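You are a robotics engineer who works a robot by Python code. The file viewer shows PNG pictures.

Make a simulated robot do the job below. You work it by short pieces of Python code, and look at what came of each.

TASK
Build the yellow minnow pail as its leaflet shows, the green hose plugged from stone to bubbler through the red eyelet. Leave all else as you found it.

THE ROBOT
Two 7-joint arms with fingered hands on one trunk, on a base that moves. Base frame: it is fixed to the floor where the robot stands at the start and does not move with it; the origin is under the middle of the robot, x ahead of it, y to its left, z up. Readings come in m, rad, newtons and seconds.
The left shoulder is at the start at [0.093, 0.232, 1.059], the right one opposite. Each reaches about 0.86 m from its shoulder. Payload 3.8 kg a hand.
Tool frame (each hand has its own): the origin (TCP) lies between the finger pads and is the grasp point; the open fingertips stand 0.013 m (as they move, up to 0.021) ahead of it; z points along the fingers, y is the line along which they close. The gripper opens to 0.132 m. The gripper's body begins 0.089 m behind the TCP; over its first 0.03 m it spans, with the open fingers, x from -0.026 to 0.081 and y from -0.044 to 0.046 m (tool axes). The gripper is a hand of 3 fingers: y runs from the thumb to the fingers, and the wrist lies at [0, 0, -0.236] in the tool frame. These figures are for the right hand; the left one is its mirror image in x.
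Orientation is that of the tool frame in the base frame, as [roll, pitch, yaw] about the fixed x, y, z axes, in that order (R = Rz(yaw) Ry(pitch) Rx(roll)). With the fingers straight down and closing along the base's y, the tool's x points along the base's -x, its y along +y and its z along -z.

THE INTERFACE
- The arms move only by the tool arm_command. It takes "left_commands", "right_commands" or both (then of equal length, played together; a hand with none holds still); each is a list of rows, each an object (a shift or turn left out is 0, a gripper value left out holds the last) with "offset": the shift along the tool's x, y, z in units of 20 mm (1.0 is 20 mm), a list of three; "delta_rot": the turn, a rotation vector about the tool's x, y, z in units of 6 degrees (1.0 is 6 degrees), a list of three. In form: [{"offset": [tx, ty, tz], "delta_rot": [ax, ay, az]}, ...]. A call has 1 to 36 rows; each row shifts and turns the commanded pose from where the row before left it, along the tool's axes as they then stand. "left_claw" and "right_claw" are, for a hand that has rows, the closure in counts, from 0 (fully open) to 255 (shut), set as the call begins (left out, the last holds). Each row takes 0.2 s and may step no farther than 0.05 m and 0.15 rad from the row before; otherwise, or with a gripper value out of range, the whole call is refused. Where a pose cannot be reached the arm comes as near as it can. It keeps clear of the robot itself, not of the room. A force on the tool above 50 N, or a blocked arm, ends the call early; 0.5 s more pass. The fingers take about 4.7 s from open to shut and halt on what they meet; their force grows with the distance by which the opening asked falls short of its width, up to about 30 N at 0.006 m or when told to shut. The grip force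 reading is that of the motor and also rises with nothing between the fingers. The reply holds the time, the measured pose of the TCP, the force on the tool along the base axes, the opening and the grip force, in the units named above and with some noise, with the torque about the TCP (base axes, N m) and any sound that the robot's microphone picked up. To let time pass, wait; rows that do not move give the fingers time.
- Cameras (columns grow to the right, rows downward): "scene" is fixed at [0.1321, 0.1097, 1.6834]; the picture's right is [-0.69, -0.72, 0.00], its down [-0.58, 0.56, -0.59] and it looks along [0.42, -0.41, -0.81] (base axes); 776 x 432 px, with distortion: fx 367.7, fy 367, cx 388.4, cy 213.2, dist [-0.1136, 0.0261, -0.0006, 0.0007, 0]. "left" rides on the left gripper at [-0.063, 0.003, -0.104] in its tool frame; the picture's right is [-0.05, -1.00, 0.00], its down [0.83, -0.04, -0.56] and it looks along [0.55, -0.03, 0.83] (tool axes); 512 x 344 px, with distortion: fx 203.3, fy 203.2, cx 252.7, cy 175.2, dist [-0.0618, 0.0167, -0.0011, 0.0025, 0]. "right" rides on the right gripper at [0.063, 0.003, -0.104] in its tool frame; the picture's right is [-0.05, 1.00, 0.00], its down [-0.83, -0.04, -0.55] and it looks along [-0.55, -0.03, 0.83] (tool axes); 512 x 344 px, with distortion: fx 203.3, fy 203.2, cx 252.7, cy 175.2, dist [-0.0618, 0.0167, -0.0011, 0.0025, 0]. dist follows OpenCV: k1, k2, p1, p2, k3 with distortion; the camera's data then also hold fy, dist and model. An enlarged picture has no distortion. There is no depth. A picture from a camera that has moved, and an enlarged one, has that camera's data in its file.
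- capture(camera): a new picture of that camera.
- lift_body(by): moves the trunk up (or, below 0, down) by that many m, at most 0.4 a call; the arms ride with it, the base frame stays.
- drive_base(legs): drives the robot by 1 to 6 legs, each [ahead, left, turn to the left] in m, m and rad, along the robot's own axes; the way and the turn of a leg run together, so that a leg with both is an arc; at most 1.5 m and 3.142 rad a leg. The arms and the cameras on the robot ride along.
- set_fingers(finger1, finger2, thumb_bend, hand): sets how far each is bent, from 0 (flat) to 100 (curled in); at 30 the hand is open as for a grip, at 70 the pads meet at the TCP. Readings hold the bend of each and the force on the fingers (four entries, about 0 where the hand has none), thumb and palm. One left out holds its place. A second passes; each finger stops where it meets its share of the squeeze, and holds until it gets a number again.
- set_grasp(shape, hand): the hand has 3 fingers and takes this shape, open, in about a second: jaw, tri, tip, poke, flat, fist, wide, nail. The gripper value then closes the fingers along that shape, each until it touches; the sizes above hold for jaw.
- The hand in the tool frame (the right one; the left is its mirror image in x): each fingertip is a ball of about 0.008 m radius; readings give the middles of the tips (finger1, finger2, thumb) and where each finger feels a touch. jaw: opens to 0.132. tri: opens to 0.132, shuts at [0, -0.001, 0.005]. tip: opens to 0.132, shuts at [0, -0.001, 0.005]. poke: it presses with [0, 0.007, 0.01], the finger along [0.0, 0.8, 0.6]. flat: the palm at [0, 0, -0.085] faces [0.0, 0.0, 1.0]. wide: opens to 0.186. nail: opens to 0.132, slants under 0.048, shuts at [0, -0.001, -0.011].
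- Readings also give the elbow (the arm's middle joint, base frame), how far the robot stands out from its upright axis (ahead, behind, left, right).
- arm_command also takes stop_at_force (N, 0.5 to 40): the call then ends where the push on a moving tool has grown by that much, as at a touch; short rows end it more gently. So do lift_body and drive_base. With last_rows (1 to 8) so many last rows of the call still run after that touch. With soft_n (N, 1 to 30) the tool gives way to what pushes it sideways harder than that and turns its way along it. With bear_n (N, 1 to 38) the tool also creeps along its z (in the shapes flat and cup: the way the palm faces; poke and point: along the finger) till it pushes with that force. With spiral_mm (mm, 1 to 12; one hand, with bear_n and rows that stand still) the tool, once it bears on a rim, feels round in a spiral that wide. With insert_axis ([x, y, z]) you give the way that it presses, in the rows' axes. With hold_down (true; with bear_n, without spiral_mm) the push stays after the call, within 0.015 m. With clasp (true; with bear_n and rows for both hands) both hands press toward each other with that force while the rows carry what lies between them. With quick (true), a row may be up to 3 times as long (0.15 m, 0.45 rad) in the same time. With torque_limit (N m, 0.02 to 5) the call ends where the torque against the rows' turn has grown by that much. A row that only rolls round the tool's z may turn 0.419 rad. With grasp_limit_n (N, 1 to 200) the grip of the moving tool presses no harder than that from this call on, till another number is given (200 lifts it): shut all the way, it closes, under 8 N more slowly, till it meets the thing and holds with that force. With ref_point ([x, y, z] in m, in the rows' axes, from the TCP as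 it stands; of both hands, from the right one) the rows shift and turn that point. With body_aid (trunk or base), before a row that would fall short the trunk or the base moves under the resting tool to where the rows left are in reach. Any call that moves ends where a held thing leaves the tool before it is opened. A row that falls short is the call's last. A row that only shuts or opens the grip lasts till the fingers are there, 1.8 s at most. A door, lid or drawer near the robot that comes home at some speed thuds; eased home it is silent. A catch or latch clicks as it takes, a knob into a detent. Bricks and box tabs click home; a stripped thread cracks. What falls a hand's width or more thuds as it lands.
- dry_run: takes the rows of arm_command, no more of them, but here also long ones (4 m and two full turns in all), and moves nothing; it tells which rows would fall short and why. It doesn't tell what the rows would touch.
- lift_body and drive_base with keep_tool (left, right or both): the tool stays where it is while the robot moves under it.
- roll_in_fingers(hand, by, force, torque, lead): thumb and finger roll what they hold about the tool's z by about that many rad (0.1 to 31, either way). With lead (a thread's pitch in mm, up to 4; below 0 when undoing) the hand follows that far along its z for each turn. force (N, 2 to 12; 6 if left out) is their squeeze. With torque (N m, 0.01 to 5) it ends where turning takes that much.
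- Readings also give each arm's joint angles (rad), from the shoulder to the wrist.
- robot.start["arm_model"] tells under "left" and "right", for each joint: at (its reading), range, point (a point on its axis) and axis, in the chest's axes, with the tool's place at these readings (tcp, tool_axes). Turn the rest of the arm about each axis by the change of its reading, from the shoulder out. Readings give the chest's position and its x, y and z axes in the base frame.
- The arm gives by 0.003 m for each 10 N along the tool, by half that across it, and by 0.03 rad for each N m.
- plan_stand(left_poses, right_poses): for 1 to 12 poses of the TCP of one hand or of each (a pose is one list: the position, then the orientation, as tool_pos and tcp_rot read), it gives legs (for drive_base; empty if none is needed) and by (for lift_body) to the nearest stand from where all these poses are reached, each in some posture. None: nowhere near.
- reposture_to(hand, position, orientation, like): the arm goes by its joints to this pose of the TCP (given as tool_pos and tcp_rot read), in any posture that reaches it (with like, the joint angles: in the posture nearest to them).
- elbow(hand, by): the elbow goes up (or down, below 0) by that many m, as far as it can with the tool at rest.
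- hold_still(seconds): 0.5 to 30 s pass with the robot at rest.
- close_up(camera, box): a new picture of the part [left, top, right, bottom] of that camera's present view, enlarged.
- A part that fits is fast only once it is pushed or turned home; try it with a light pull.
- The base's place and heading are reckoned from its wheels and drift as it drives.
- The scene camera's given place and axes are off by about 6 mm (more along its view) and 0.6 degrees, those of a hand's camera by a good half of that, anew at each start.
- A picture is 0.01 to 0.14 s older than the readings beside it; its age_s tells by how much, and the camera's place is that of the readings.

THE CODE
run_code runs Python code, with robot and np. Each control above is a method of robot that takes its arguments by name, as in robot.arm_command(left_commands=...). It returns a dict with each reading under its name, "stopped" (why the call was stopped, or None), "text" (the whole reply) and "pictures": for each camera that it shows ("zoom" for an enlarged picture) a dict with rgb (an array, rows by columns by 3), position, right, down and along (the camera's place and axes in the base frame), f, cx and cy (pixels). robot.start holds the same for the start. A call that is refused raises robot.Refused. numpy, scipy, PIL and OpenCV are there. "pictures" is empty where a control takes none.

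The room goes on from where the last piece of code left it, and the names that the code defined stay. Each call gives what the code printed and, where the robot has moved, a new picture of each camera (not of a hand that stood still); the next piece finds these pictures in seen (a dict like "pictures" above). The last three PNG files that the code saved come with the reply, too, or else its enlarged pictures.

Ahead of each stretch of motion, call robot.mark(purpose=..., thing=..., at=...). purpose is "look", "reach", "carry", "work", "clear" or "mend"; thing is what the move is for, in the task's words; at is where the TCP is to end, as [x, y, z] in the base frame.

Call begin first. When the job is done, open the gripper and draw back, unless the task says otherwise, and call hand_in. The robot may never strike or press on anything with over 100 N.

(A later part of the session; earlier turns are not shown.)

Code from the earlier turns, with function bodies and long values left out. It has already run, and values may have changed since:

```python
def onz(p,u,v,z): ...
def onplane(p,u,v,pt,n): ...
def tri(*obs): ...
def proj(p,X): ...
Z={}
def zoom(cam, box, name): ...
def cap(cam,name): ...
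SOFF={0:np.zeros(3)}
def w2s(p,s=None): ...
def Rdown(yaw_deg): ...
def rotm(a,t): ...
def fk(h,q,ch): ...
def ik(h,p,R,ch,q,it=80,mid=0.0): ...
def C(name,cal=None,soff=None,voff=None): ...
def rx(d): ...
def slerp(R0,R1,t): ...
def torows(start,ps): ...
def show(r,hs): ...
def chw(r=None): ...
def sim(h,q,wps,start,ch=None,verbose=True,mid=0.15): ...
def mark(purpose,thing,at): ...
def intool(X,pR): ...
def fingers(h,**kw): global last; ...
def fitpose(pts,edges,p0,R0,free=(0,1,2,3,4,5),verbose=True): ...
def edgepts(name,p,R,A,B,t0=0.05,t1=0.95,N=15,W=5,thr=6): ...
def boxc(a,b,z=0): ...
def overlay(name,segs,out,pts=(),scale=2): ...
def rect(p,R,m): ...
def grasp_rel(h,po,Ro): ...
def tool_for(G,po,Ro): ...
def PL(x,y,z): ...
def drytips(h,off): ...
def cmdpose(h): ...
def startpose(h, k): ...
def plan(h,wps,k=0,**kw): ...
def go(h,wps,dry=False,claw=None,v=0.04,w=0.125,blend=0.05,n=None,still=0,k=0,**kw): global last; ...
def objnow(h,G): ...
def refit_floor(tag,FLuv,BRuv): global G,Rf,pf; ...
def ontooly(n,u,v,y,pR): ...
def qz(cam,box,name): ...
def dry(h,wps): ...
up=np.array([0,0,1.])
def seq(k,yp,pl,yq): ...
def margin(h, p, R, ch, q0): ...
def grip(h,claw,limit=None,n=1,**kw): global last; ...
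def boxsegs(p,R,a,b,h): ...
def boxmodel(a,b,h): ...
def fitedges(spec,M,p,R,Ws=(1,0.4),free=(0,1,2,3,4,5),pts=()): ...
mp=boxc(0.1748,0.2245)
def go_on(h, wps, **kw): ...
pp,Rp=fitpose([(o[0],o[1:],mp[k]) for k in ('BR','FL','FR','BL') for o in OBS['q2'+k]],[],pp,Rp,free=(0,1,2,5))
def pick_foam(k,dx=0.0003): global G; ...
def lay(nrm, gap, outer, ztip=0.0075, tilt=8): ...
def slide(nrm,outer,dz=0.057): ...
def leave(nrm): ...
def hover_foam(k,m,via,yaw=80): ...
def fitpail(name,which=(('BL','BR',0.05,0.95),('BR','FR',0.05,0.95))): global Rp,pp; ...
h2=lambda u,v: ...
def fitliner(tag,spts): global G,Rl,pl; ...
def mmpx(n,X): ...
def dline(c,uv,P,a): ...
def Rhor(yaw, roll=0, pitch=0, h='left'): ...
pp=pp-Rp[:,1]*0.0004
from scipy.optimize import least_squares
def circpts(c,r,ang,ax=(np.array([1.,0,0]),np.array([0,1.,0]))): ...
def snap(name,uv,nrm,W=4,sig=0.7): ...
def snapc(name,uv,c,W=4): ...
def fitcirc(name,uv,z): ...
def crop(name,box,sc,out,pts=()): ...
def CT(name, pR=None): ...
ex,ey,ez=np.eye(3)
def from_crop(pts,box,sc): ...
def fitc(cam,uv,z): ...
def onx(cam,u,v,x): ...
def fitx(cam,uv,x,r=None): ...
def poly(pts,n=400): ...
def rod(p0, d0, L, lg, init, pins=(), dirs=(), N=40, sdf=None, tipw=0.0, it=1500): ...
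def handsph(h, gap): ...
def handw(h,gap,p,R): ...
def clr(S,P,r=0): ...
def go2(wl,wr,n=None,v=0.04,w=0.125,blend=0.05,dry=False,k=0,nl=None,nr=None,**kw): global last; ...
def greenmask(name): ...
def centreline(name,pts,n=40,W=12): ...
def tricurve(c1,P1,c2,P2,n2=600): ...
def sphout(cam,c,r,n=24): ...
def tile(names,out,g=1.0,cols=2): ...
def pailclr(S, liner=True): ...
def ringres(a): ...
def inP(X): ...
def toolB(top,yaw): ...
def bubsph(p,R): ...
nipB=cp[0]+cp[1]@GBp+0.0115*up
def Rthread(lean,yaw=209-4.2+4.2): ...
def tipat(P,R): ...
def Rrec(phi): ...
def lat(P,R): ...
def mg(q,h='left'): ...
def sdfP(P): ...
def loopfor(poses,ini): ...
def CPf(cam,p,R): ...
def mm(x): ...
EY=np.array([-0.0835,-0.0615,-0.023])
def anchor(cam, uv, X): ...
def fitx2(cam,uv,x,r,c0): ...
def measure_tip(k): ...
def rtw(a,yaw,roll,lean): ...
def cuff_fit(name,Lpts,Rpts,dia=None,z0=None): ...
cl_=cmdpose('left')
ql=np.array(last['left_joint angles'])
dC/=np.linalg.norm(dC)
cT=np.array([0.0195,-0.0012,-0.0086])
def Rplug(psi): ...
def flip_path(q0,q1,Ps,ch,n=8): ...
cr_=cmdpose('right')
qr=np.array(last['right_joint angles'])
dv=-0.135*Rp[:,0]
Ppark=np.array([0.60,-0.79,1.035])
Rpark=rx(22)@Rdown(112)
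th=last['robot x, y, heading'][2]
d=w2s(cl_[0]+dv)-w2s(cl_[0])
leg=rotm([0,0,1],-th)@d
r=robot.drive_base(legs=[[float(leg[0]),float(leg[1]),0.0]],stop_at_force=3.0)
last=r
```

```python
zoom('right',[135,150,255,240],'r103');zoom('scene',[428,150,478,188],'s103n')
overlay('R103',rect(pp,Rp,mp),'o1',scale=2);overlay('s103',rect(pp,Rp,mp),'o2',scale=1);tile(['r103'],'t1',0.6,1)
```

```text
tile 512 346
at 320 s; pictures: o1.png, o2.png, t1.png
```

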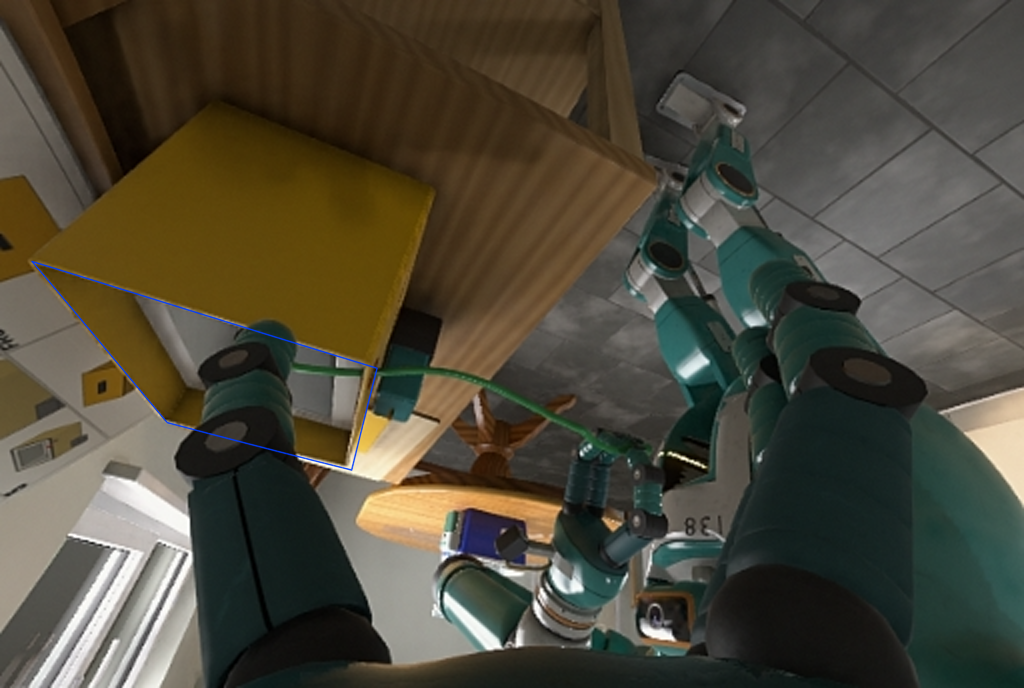

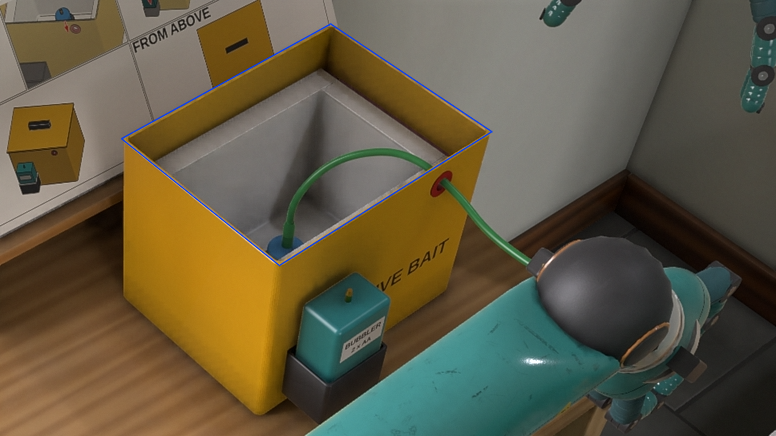

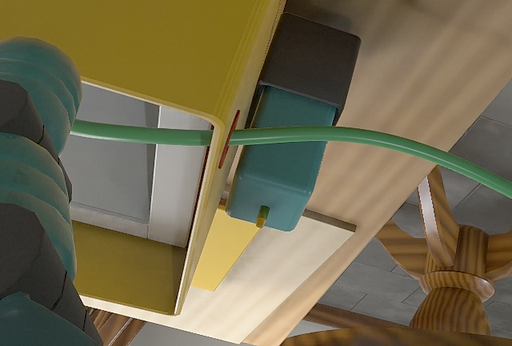

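```python
P1=poly([(75,127),(120,133),(165,136),(208,138)],8)
P2=poly([(289,222),(293,200),(312,177),(345,158),(380,152),(410,157),(430,167)],60)
X,e=tricurve(C('r103'),P1,C('s103'),P2)
for x,e_ in zip(X,e): print(inP(x),round(1000*e_,1))
a,e_=tri((C('r103'),259,225),(C('s103'),350,290));print('nipple',inP(a),e_,inP(nipB))
cl_=cmdpose('left');ql=np.array(last['left_joint angles']);ch=chw();print(inP(cl_[0]))
RP=Rplug(-33);hovP=(nipB+0.018*up-RP@cT-0.005*Rp[:,0],RP);plug=(nipB-0.0125*up-RP@cT,RP)
q1_,_=ik('left',*hovP,ch,[1.45,0.75,-1.68,1.88,-0.67,-0.96,-2.6]);print(np.round(q1_,2))
P0=Rp.T@(cl_[0]-pp)
path=flip_path(ql,q1_,[P0,[-0.27,-0.045,-0.005],[-0.21,-0.005,0.012],[-0.15,0.038,0.010],Rp.T@(hovP[0]-pp)],ch)[:-1]+[hovP]
go('left',path+[plug],dry=True,v=0.02,w=0.09,blend=0.01)
def nailsph(gap):
    S=handsph('left',gap);k=S[:,2]>-0.044;t=(S[k,2]+0.044)/0.049;S[k,2]-=0.016*np.minimum(t,1)**2;S[k,1]+=np.sign(S[k,1])*0.004*(np.abs(S[k,1])>gap/2+0.016);return S
def nailw(gap,p,R): S=nailsph(gap);return np.c_[p+S[:,:3]@R.T,S[:,3]]
print([pailclr(nailw(0.005,*x))[0] for x in path+[plug]],pailclr(nailw(0.02,*plug)))
```

```text
[-14.9  24.6 -50.2] 0.0
[-21.3  31.5 -54.6] 0.0
[-45.  -51.6 -16.4] 0.1
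[-51.9 -55.5 -15.9] 0.0
[-58.5 -58.7 -16. ] 0.1
[-64.9 -61.  -16.6] 0.1
[-71.3 -62.8 -17.4] 0.0
[-77.6 -63.3 -19. ] 4.1
nipple [-109.7   57.7  -41.8] [0.002, 0.002] [-113.2   60.7  -39. ]
[-301.7  -63.2  -29.5]
[ 1.44  0.78 -1.64  2.15 -0.47 -1.15 -2.68]
26 rows every row is in reach
left fingertips at the last pose, as now bent (base frame): [[0.514, -0.468, 0.973], [0.511, -0.466, 0.949], [0.5, -0.485, 0.965]]
[np.float64(120.6), np.float64(104.3), np.float64(92.8), np.float64(84.2), np.float64(65.1), np.float64(47.1), np.float64(28.9), np.float64(11.2), np.float64(5.4)] (np.float64(2.6), array([-93.,  79., -24.]))
at 320 s; pictures: scene
```

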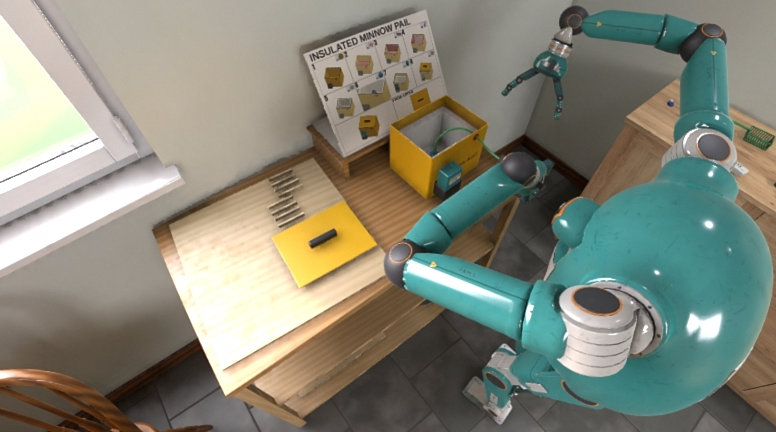

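```python
RP=Rplug(-30);hovP=(nipB+0.016*up-RP@cT-0.006*Rp[:,0],RP);plug=(nipB-0.0125*up-RP@cT,RP)
q1_,_=ik('left',*hovP,ch,[1.45,0.75,-1.68,1.88,-0.67,-0.96,-2.6])
path=flip_path(ql,q1_,[P0,[-0.28,-0.048,-0.005],[-0.215,-0.005,0.012],[-0.15,0.038,0.010],Rp.T@(hovP[0]-pp)],ch)[:-1]+[hovP]
path=[(cl_[0]+Rp@np.array([-0.010,0.001,0.006]),slerp(cl_[1],path[0][1],0.4))]+path
go('left',path+[plug],dry=True,v=0.016,w=0.08,blend=0.004)
mark('carry','green hose to the bubbler',hovP[0])
r=go('left',path,v=0.016,w=0.08,blend=0.004)
cap('left','L104');zoom('left',[206,165,306,245],'l104');zoom('scene',[425,135,500,195],'s104');zoom('right',[155,180,241,238],'r104')
```

```text
30 rows every row is in reach
left fingertips at the last pose, as now bent (base frame): [[0.514, -0.468, 0.973], [0.511, -0.466, 0.949], [0.501, -0.485, 0.965]]
t 327.3 stopped: None
left p [ 0.5106 -0.4911  0.9899] F [-0.1, 0.4, -0.3] T [-0.02, 0.01, -0.01] gap 0.0047 grip 5.4 bend [75.0, 73.0, 58.0] ff [1.1, 1.5, 0.1, 0.0, 4.3, 0.1] 
  tips [[-0.0122, 0.0066, -0.0099], [0.0127, 0.0111, -0.0114], [0.0004, -0.0125, -0.0127]] q [1.679, 0.691, -1.904, 2.14, -0.414, -1.347, -2.449] elbow [0.3578, -0.1181, 1.1732]
  > left_touch: [[-0.0085, 0.0009, -0.0099], [0.0117, 0.0042, -0.0111], [-0.0016, -0.0059, -0.0121]]
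  > left joints allow a turn about the tool's z of: [1.396, -5.236]
  > stops so far: 1
  err mm [-0.7823 -0.2619  0.0758] deg [ 0.0965 -0.2951  0.2436] track [-0.7823 -0.2619  0.0758]
at 327 s; pictures: scene, left, l104.png, s104.png, r104.png
```

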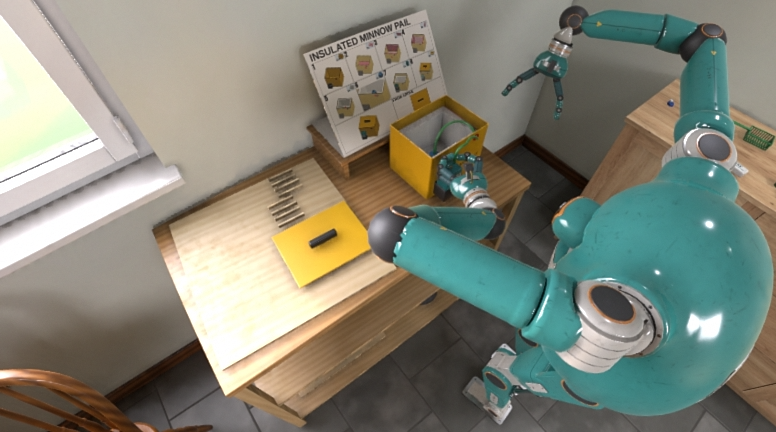

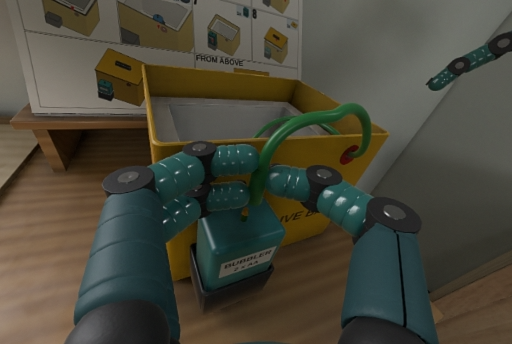

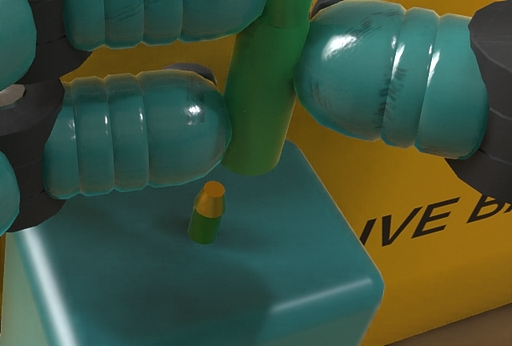

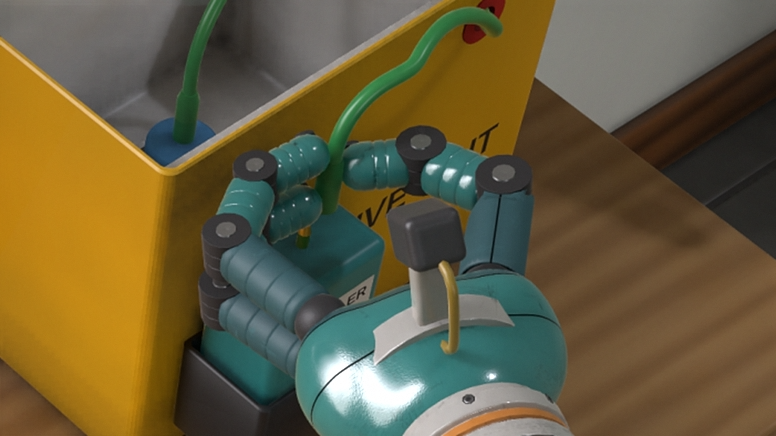

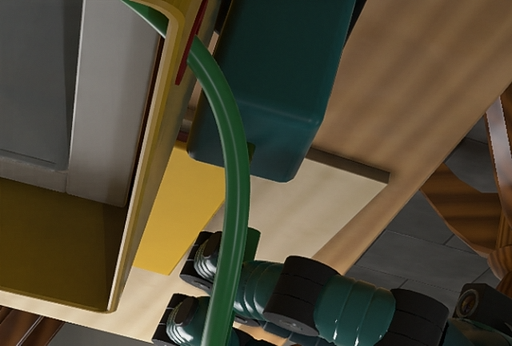

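```python
zoom('left',[208,170,294,228],'l105');zoom('scene',[435,155,470,185],'s105');zoom('scene',[400,90,510,200],'s105w')
crop('s105',(270,130,450,300),5,'c1');tile(['l105'],'t1',0.7,1)
```

```text
tile 512 346
at 327 s; pictures: s105w.png, c1.png, t1.png
```

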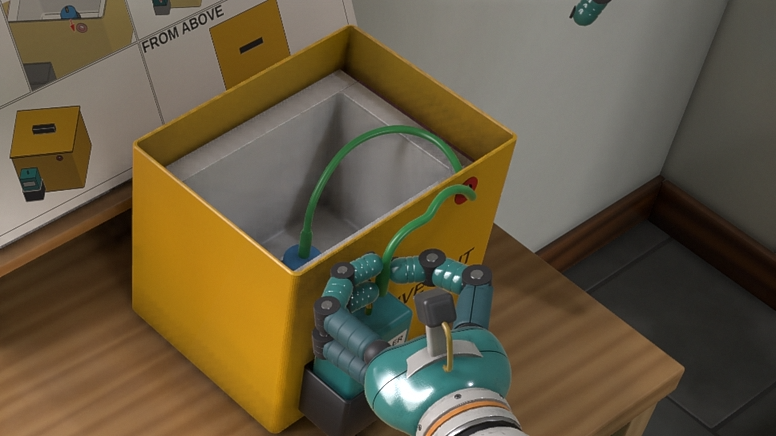

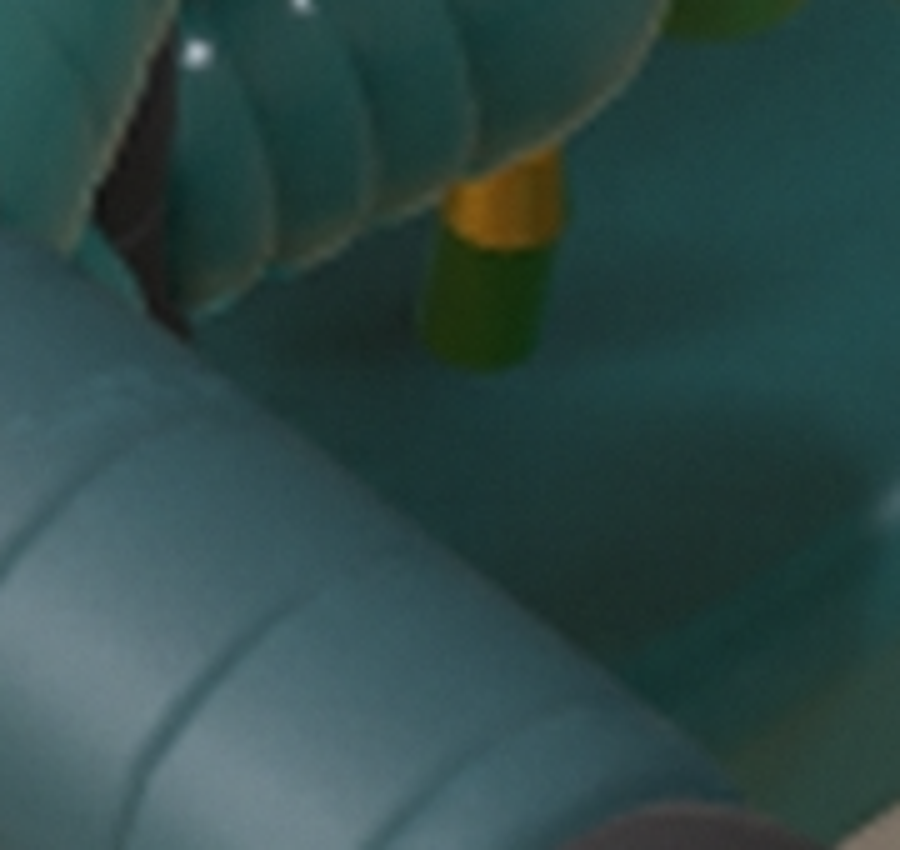

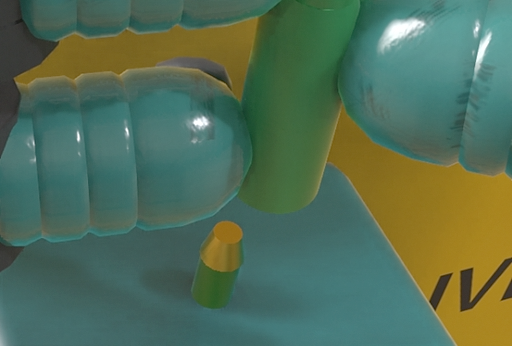

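```python
cl_=cmdpose('left');cam=CT('l105',cl_);cs=C('s105')
crop('s105',(330,0,500,170),5,'c1')
ring_l=(221.5,257);ring_s=from_crop([(505,207)],(270,130),5)[0]
a,e_=tri((cam,*ring_l),(cs,*ring_s));print('barb ring',inP(a),e_)
ct=snapc('l105',[(246,204),(258,211),(273,214),(290,213),(305,207),(316,196)],(273,182),3)
def fitz(cam,uv,z,r,c0):
    X=np.array([onz(cam,u,v,z)[:2] for u,v in uv]);s=least_squares(lambda a:1000*(np.linalg.norm(X-a,axis=1)-r),onz(cam,*c0,z)[:2]);return np.r_[s.x,z],np.round(s.fun,2)
zt=(cl_[0]+cl_[1]@cT)[2];tipw,e_=fitz(cam,ct,zt,0.0048,(273,182));print('tip',inP(tipw),mm(intool(tipw,cl_)),e_)
print('nipple by height',inP(onz(cam,227.5,232.5,nipB[2])),inP(onz(cam,*ring_l,nipB[2]-0.004)),'scene',inP(onz(cs,*ring_s,nipB[2]-0.004)))
print('label',[inP(onplane(CT('L104',cl_),u,v,PL(-0.132,0,0),Rp[:,0])) for u,v in ((221,264),(276,245))])
```

```text
barb ring [-116.2   64.3  -36.9] [0.001, 0.001]
tip [-117.2   61.7  -22.5] [19.3 -0.2 -7.4] [ 0.02  0.04 -0.01 -0.03 -0.05  0.07]
nipple by height [-110.3   60.3  -39. ] [-110.6   60.4  -43. ] scene [-113.6   60.3  -43. ]
label [array([-132. ,   83.3,  -61.1]), array([-132. ,   41.9,  -59.3])]
at 327 s; pictures: scene, c1.png
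```

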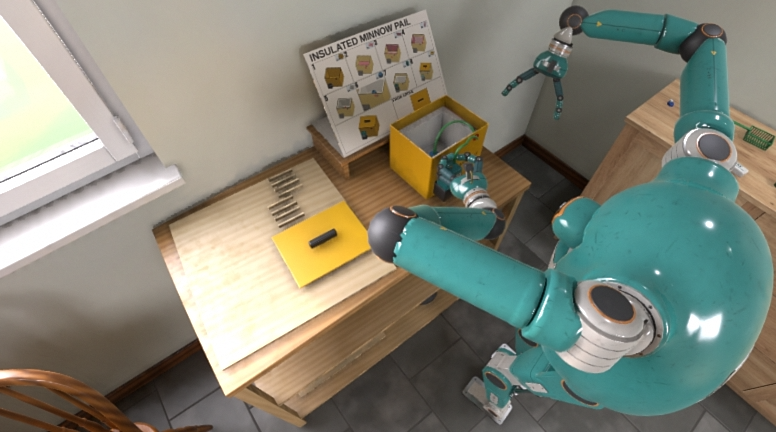

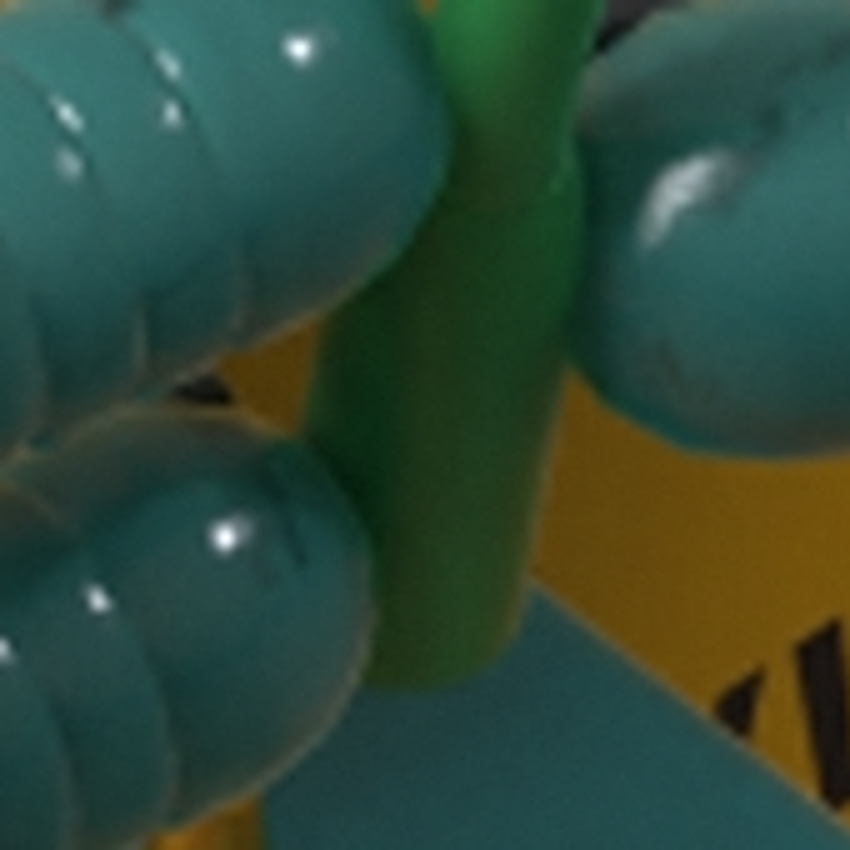

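```python
Z['r104g']=dict(Z['r104']);Z['r104g']['rgb']=np.clip(255*(Z['r104']['rgb']/255.)**0.55,0,255).astype(np.uint8)
crop('r104g',(200,125,310,275),6,'c1')
cT=np.array([0.0186,-0.00015,-0.0083]);tipw=cl_[0]+cl_[1]@cT
cts=from_crop([(365,688),(400,693),(450,688),(490,667),(520,628)],(330,0),5)
f_,e_=fitz(cs,cts,tipw[2],0.0048,(411,120));print('scene tip',inP(f_),e_,'hand',inP(tipw))
csA=anchor(cs,proj(cs,f_),tipw)
a,e_=tri((cam,*ring_l),(csA,*ring_s));print('ring - tip',mm(Rp.T@(a-tipw)),e_)
a,e_=tri((cam,212.5,294),(csA,*from_crop([(482,328)],(270,130),5)[0]));print('base - tip',mm(Rp.T@(a-tipw)),e_)
a,e_=tri((CT('l104',cl_),286,13),(csA,*from_crop([(492,160)],(330,0),5)[0]));print('junction - tip',mm(Rp.T@(a-tipw)),e_)
```

```text
scene tip [-121.2   61.7  -21.8] [ 0.02  0.    0.01 -0.06  0.05] hand [-117.9   62.2  -21.8]
ring - tip [  8.5  -2.7 -22.8] [0.0, 0.0]
base - tip [  8.7  -3.  -30.1] [0.0, 0.0]
junction - tip [-1.1  1.1 25.6] [0.0002, 0.0002]
at 327 s; pictures: c1.png
```

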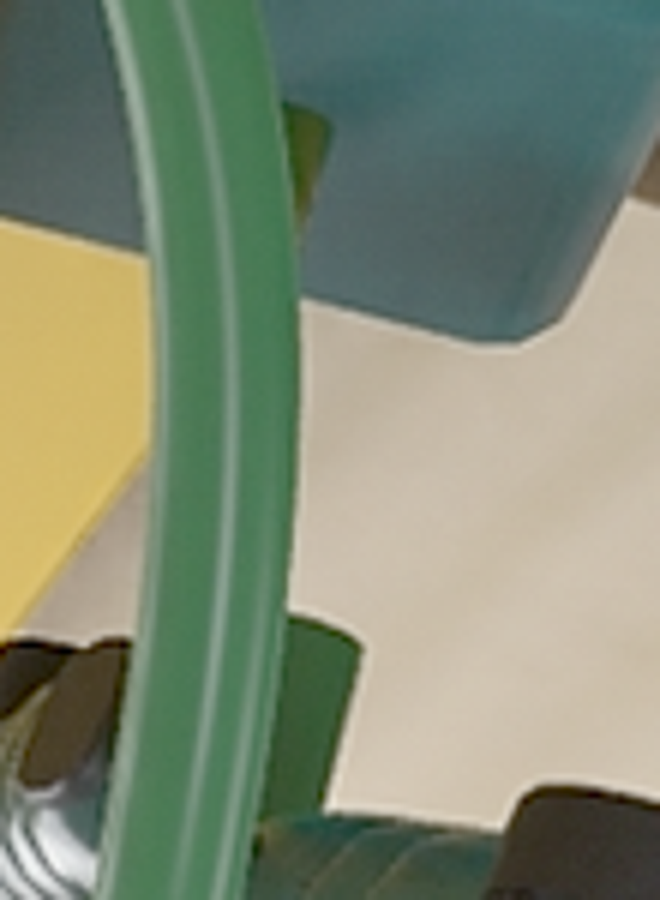

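```python
cr=CPf(C('r104'),pp,Rp)
a=onplane(cr,*from_crop([(331,128)],(200,125),6)[0],ey*0.0595,ey);b=onplane(cr,*from_crop([(364,655)],(200,125),6)[0],ey*0.0622,ey);b2=onplane(cr,*from_crop([(326,808)],(200,125),6)[0],ey*0.0622,ey)
print(mm(a+[0.0023,0,0]),mm(b+[0.0048,0,0]),'base - tip',mm(a-b+[0.0023-0.0048,0,0]),'cuff side',mm(b2-b))
```

```text
[-108.1   59.5  -52.4] [-115.8   62.2  -24.3] base - tip [  7.7  -2.7 -28.2] cuff side [-0.4  0.   8.8]
at 327 s; pictures: none, as the robot has not moved
```

```python
mark('work','green hose onto the bubbler',cl_[0]+Rp@np.array([0.0081,-0.0026,-0.029]))
r=go('left',[(cl_[0]+Rp@np.array([0.0075,-0.0024,-0.008]),cl_[1]),(cl_[0]+Rp@np.array([0.0081,-0.0026,-0.014]),cl_[1])],v=0.004,blend=0.003,claw=255,grasp_limit_n=12)
zoom('left',[208,170,294,228],'l106');zoom('scene',[435,155,470,185],'s106');zoom('right',[155,180,241,238],'r106')
def gam(n,g=0.55):
    Z[n+'g']=dict(Z[n]);Z[n+'g']['rgb']=np.clip(255*(Z[n]['rgb']/255.)**g,0,255).astype(np.uint8);return n+'g'
crop(gam('l106',0.7),(190,130,350,290),5,'c1');crop(gam('s106',0.7),(310,70,450,220),5,'c2');crop(gam('r106'),(200,115,310,235),6,'c3')
```

```text
t 328.6 stopped: None
left p [ 0.5175 -0.4948  0.9771] F [1.0, 0.1, -0.2] T [0.0, 0.0, -0.02] gap 0.0039 grip 12.2 bend [75.0, 74.0, 89.0] ff [2.4, 4.2, 0.0, 0.0, 9.8, 0.0] 
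  tips [[-0.0122, 0.0066, -0.0099], [0.0114, 0.0105, -0.0109], [0.0006, -0.012, -0.0131]] q [1.656, 0.668, -1.909, 2.089, -0.436, -1.33, -2.433] elbow [0.3553, -0.1205, 1.1613]
  > left_touch: [[-0.0077, 0.0021, -0.0096], [0.0123, 0.0049, -0.0101], [-0.0008, -0.0052, -0.0123]]
  > left joints allow a turn about the tool's z of: [1.396, -5.236]
  > stops so far: 1
  err mm [-2.2237 -1.2994  0.759 ] deg [-0.0191 -0.2291  0.0577] track [-2.2237 -1.2994  0.759 ]
at 329 s; pictures: scene, left, c1.png, c2.png, c3.png
```

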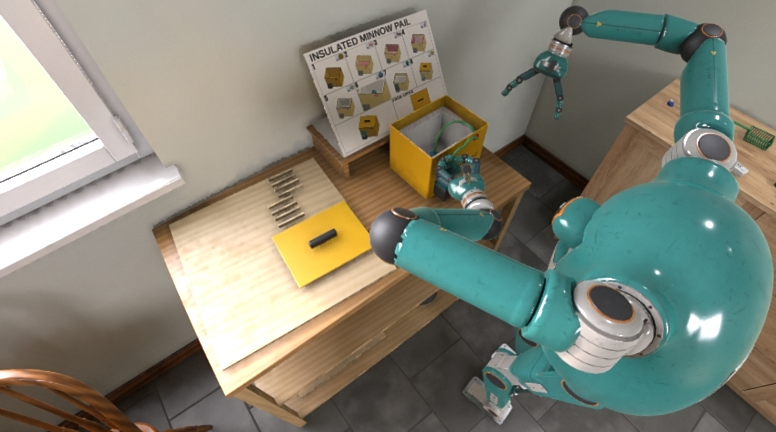

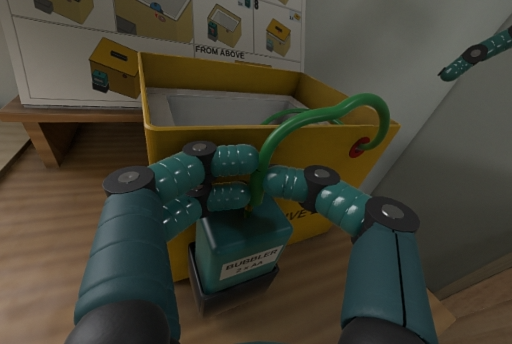

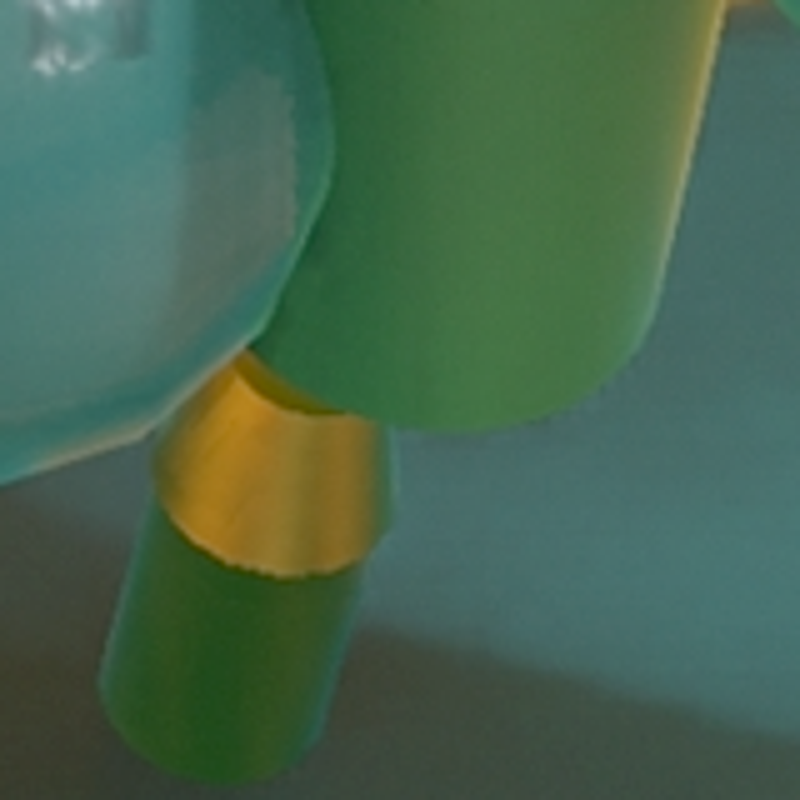

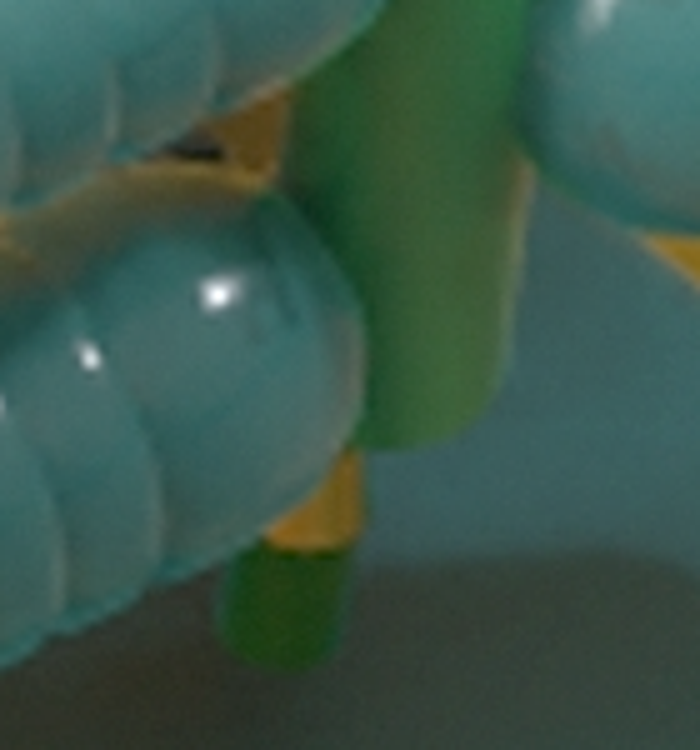

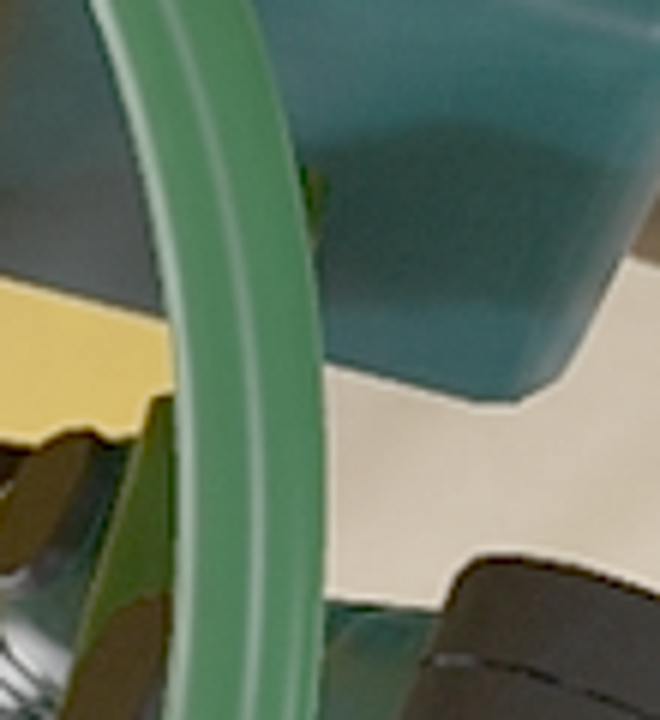

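```python
cl_=cmdpose('left');cam=CT('l106',cl_);cs=C('s106');tip0=cl_[0]+cl_[1]@cT
ct=from_crop([(252,350),(300,388),(360,416),(430,430),(500,428),(570,405),(625,365),(650,320)],(190,130),5)
tipw,e_=fitz(cam,ct,tip0[2],0.0048,(275,183));print(mm(intool(tipw,cl_)),e_)
cts=from_crop([(360,447),(400,449),(450,438),(485,412),(503,380)],(310,70),5)
f_,e_=fitz(cs,cts,tipw[2],0.0048,(386,142));print(e_);csA=anchor(cs,proj(cs,f_),tipw)
rl=from_crop([(275,480),(215,697)],(190,130),5);rs=from_crop([(305,507),(282,628)],(310,70),5)
for k in (0,1):
    a,e_=tri((cam,*rl[k]),(csA,*rs[k]));print(mm(Rp.T@(a-tipw)),e_)
for dz in (0.007,0.008,0.009): print(dz,mm(Rp.T@(onz(cam,*rl[0],tipw[2]-dz)-tipw)))
cr=CPf(C('r106'),pp,Rp)
a=onplane(cr,*from_crop([(329,186)],(200,115),6)[0],ey*0.0595,ey);b=onplane(cr,*from_crop([(148,402)],(200,115),6)[0],ey*0.058,ey)
print('right: base - tip',mm(a+[0.0023,0,0]-b+[0.0048,0,0]))
```

```text
[18.6 -0.4 -8.5] [-0.02  0.04  0.05  0.01 -0.04 -0.08  0.    0.09]
[ 0.03 -0.01 -0.   -0.04  0.05]
[ 1.7  0.7 -8.8] [0.0002, 0.0002]
[  1.7   0.6 -16. ] [0.0001, 0.0001]
0.007 [ 0.5  1.6 -7. ]
0.008 [ 1.3  1.  -8. ]
0.009 [ 2.   0.4 -9. ]
right: base - tip [  1.2   1.5 -15.7]
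at 329 s; pictures: scene
```

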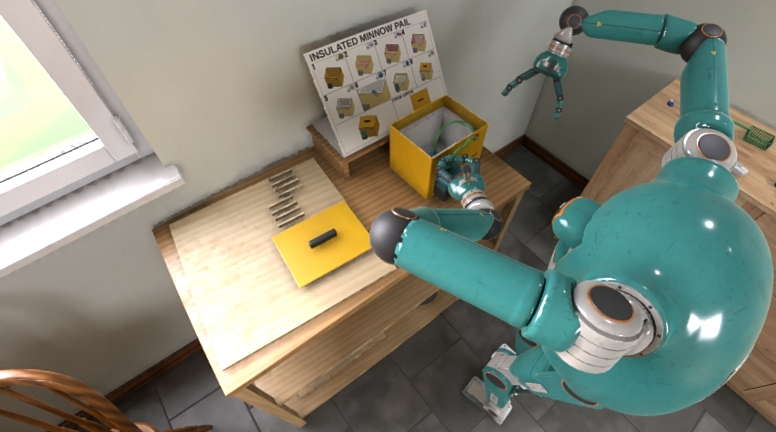

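```python
t=cl_[0]+Rp@np.array([0.0015,0.00085,0])
ps=[(t-z*up,cl_[1]) for z in (0.001,0.002,0.0035,0.005,0.0065,0.008,0.0095,0.011,0.0125)]
r=robot.arm_command(left_commands=torows(cl_,ps),stop_at_force=4);last=r;show(r,['left'])
print(mm(Rp.T@(cmdpose('left')[0]-cl_[0])))
zoom('left',[208,165,294,223],'l107');zoom('scene',[435,155,470,185],'s107');zoom('right',[155,180,241,238],'r107');tile(['l107','r107'],'t1',0.6,2)
```

```text
t 331.0 stopped: stopped in row 9 (left hand): the force on the tool changed by as much as was asked; the commanded pose now lies on the row's line, as far along as the tool got
left p [ 0.5197 -0.4932  0.9669] F [0.0, 0.7, 0.7] T [0.02, -0.01, 0.02] gap 0.0035 grip 12.2 bend [75.0, 74.0, 89.0] ff [2.5, 4.7, 0.0, 0.1, 10.0, 0.0] 
  tips [[-0.0122, 0.0066, -0.0099], [0.0114, 0.0105, -0.0109], [0.0006, -0.012, -0.0131]] q [1.637, 0.663, -1.916, 2.066, -0.457, -1.321, -2.423] elbow [0.3556, -0.1188, 1.1519]
  > left_touch: [[-0.0081, 0.002, -0.0106], [0.0114, 0.0032, -0.0101], [0.0001, -0.0044, -0.0121]]
  > left joints allow a turn about the tool's z of: [1.396, -5.411]
  > stops so far: 1
  > stopped in row 9 (left hand): the force on the tool changed by as much as was asked; the commanded pose now lies on the row's line, as far along as the tool got
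[ 1.   0.7 -9.7]
tile 512 346
at 331 s; pictures: scene, left, s107.png, r107.png, t1.png
```

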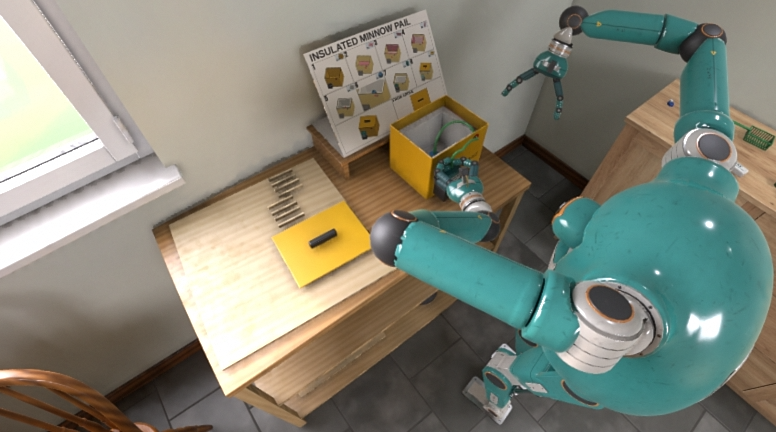

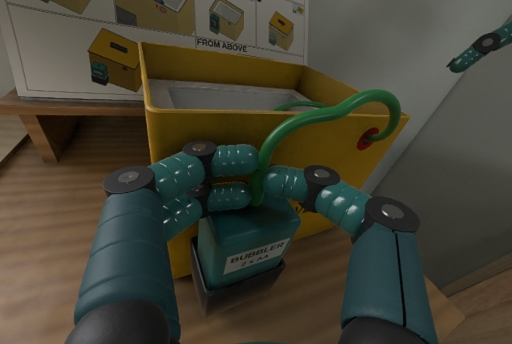

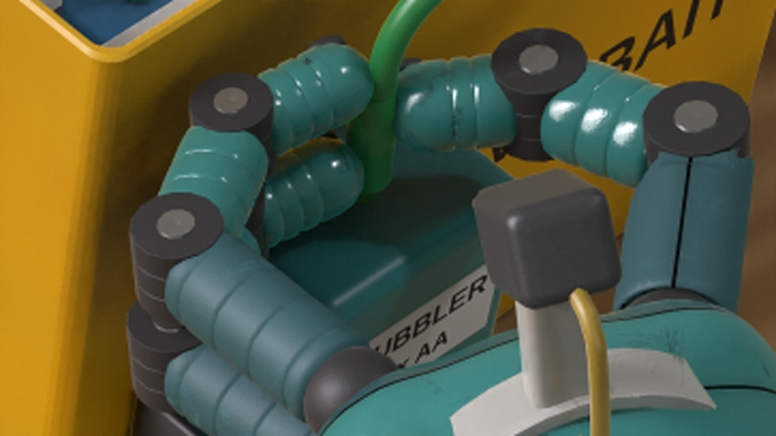

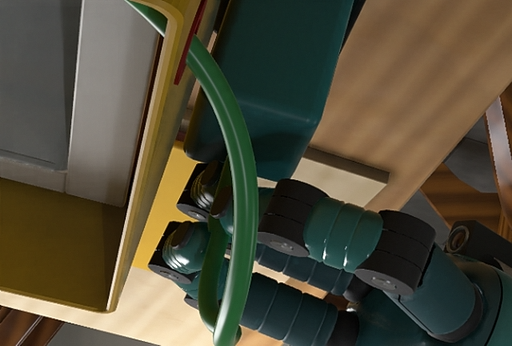

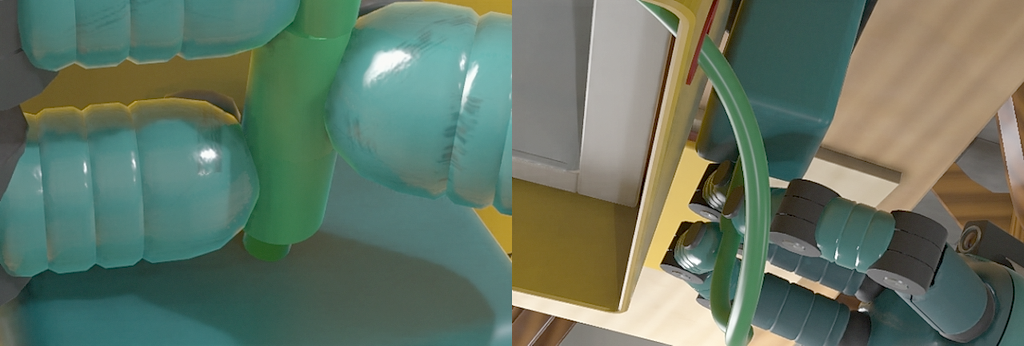

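```python
c2=cmdpose('left')
ps=[(c2[0]-z*up,c2[1]) for z in np.arange(0.001,0.0071,0.001)]
r=robot.arm_command(left_commands=torows(c2,ps)+[{'offset':[0,0,0]}]*2,stop_at_force=9,left_claw=255,grasp_limit_n=18);last=r;show(r,['left'])
print(mm(Rp.T@(cmdpose('left')[0]-cl_[0])))
zoom('left',[208,165,294,223],'l108');zoom('scene',[435,155,470,185],'s108');zoom('right',[155,180,241,238],'r108');tile(['l108','r108'],'t1',0.6,2)
```

```text
t 333.0 stopped: stopped in row 8 (left hand): the force on the tool changed by as much as was asked; the commanded pose now lies on the row's line, as far along as the tool got
left p [ 0.5211 -0.4931  0.9659] F [-0.8, 1.1, 2.2] T [0.09, 0.03, -0.03] gap 0.003 grip 18.3 bend [75.0, 74.0, 89.0] ff [3.5, 8.4, 0.0, 0.0, 14.7, 0.1] 
  tips [[-0.0119, 0.0071, -0.0108], [0.013, 0.0101, -0.012], [0.0004, -0.0104, -0.0134]] q [1.632, 0.66, -1.918, 2.061, -0.468, -1.323, -2.423] elbow [0.3531, -0.1197, 1.1534]
  > left_touch: [[-0.0078, 0.0024, -0.0108], [0.0125, 0.0036, -0.01], [0.0001, -0.0045, -0.0121]]
  > left joints allow a turn about the tool's z of: [1.222, -5.411]
  > stops so far: 1
  > stopped in row 8 (left hand): the force on the tool changed by as much as was asked; the commanded pose now lies on the row's line, as far along as the tool got
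[  2.1   0.3 -10.3]
tile 512 346
at 333 s; pictures: scene, s108.png, r108.png, t1.png
```

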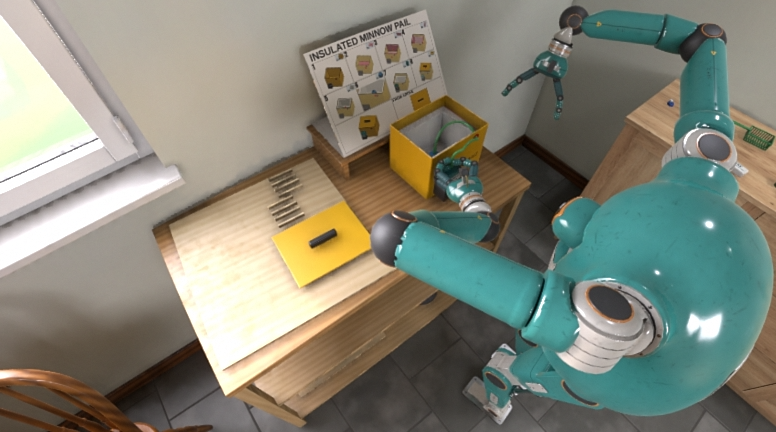

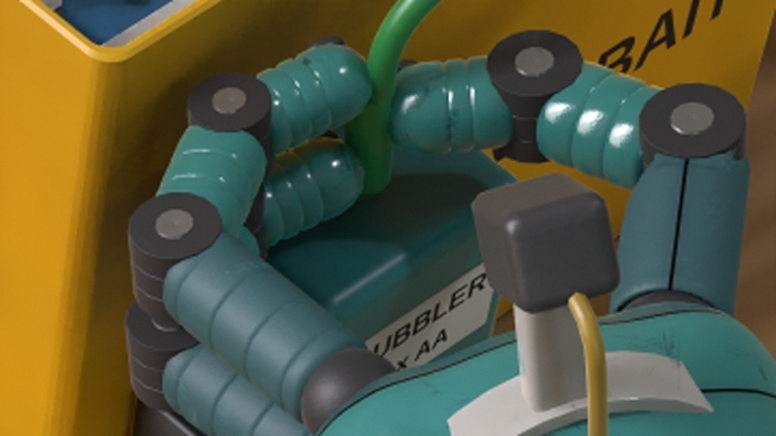

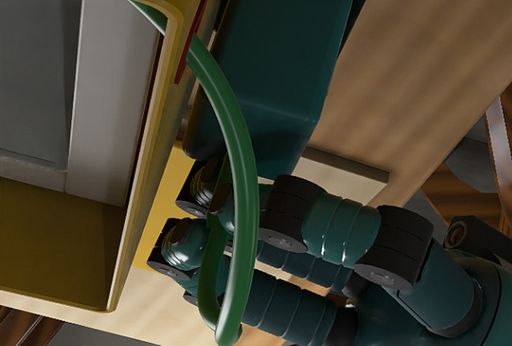

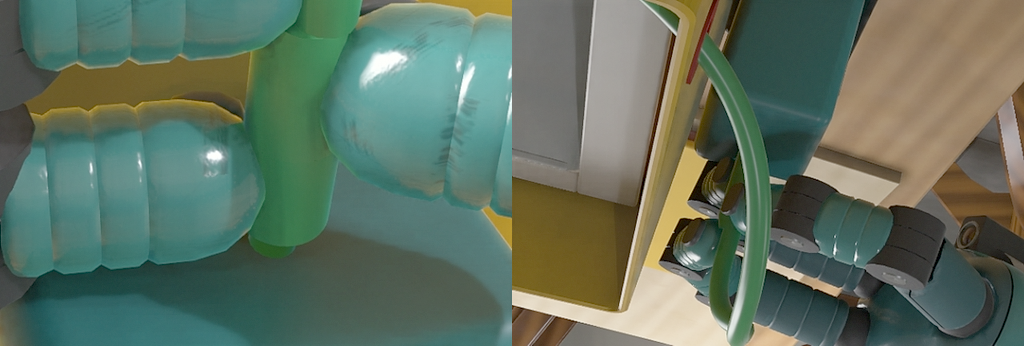

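```python
c2=cmdpose('left');piv=c2[0]+c2[1]@np.array([0.002,-0.0025,-0.009])
axh=c2[1][:,2].copy();axh[2]=0;axh/=np.linalg.norm(axh)
ps=[]
for a in (2,4.5,7,9.5,11):
    M=rotm(axh,np.radians(a));ps.append((piv+M@(c2[0]-piv),M@c2[1]))
print('tool y after',ps[-1][1][:,1],pailclr(nailw(0.005,ps[-1][0]-0.003*Rp[:,0],ps[-1][1])))
r=robot.arm_command(left_commands=torows(c2,ps),left_claw=255,grasp_limit_n=10);last=r;show(r,['left'])
zoom('left',[208,165,294,223],'l109');zoom('scene',[435,155,470,185],'s109');zoom('right',[155,180,241,238],'r109');tile(['l109','r109'],'t1',0.6,2)
```

```text
tool y after [0.4933 0.8691 0.0355] (np.float64(6.8), array([-97.,  69., -16.]))
t 334.4 stopped: None
left p [ 0.5201 -0.4915  0.9656] F [-1.3, -1.1, 1.5] T [0.01, 0.04, 0.02] gap 0.0026 grip 9.4 bend [75.0, 74.0, 89.0] ff [2.4, 3.9, 0.0, 0.0, 12.1, 0.1] 
  tips [[-0.0124, 0.0072, -0.0103], [0.0119, 0.0093, -0.0102], [0.0001, -0.0119, -0.0114]] q [1.681, 0.635, -1.969, 2.059, -0.445, -1.361, -2.564] elbow [0.3578, -0.1283, 1.165]
  > left_touch: [[-0.0071, 0.0016, -0.0102], [0.0113, 0.0037, -0.0099], [0.0002, -0.0054, -0.0117]]
  > left joints allow a turn about the tool's z of: [1.047, -5.585]
  > stops so far: 1
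tile 512 346
at 334 s; pictures: scene, left, s109.png, r109.png, t1.png
```

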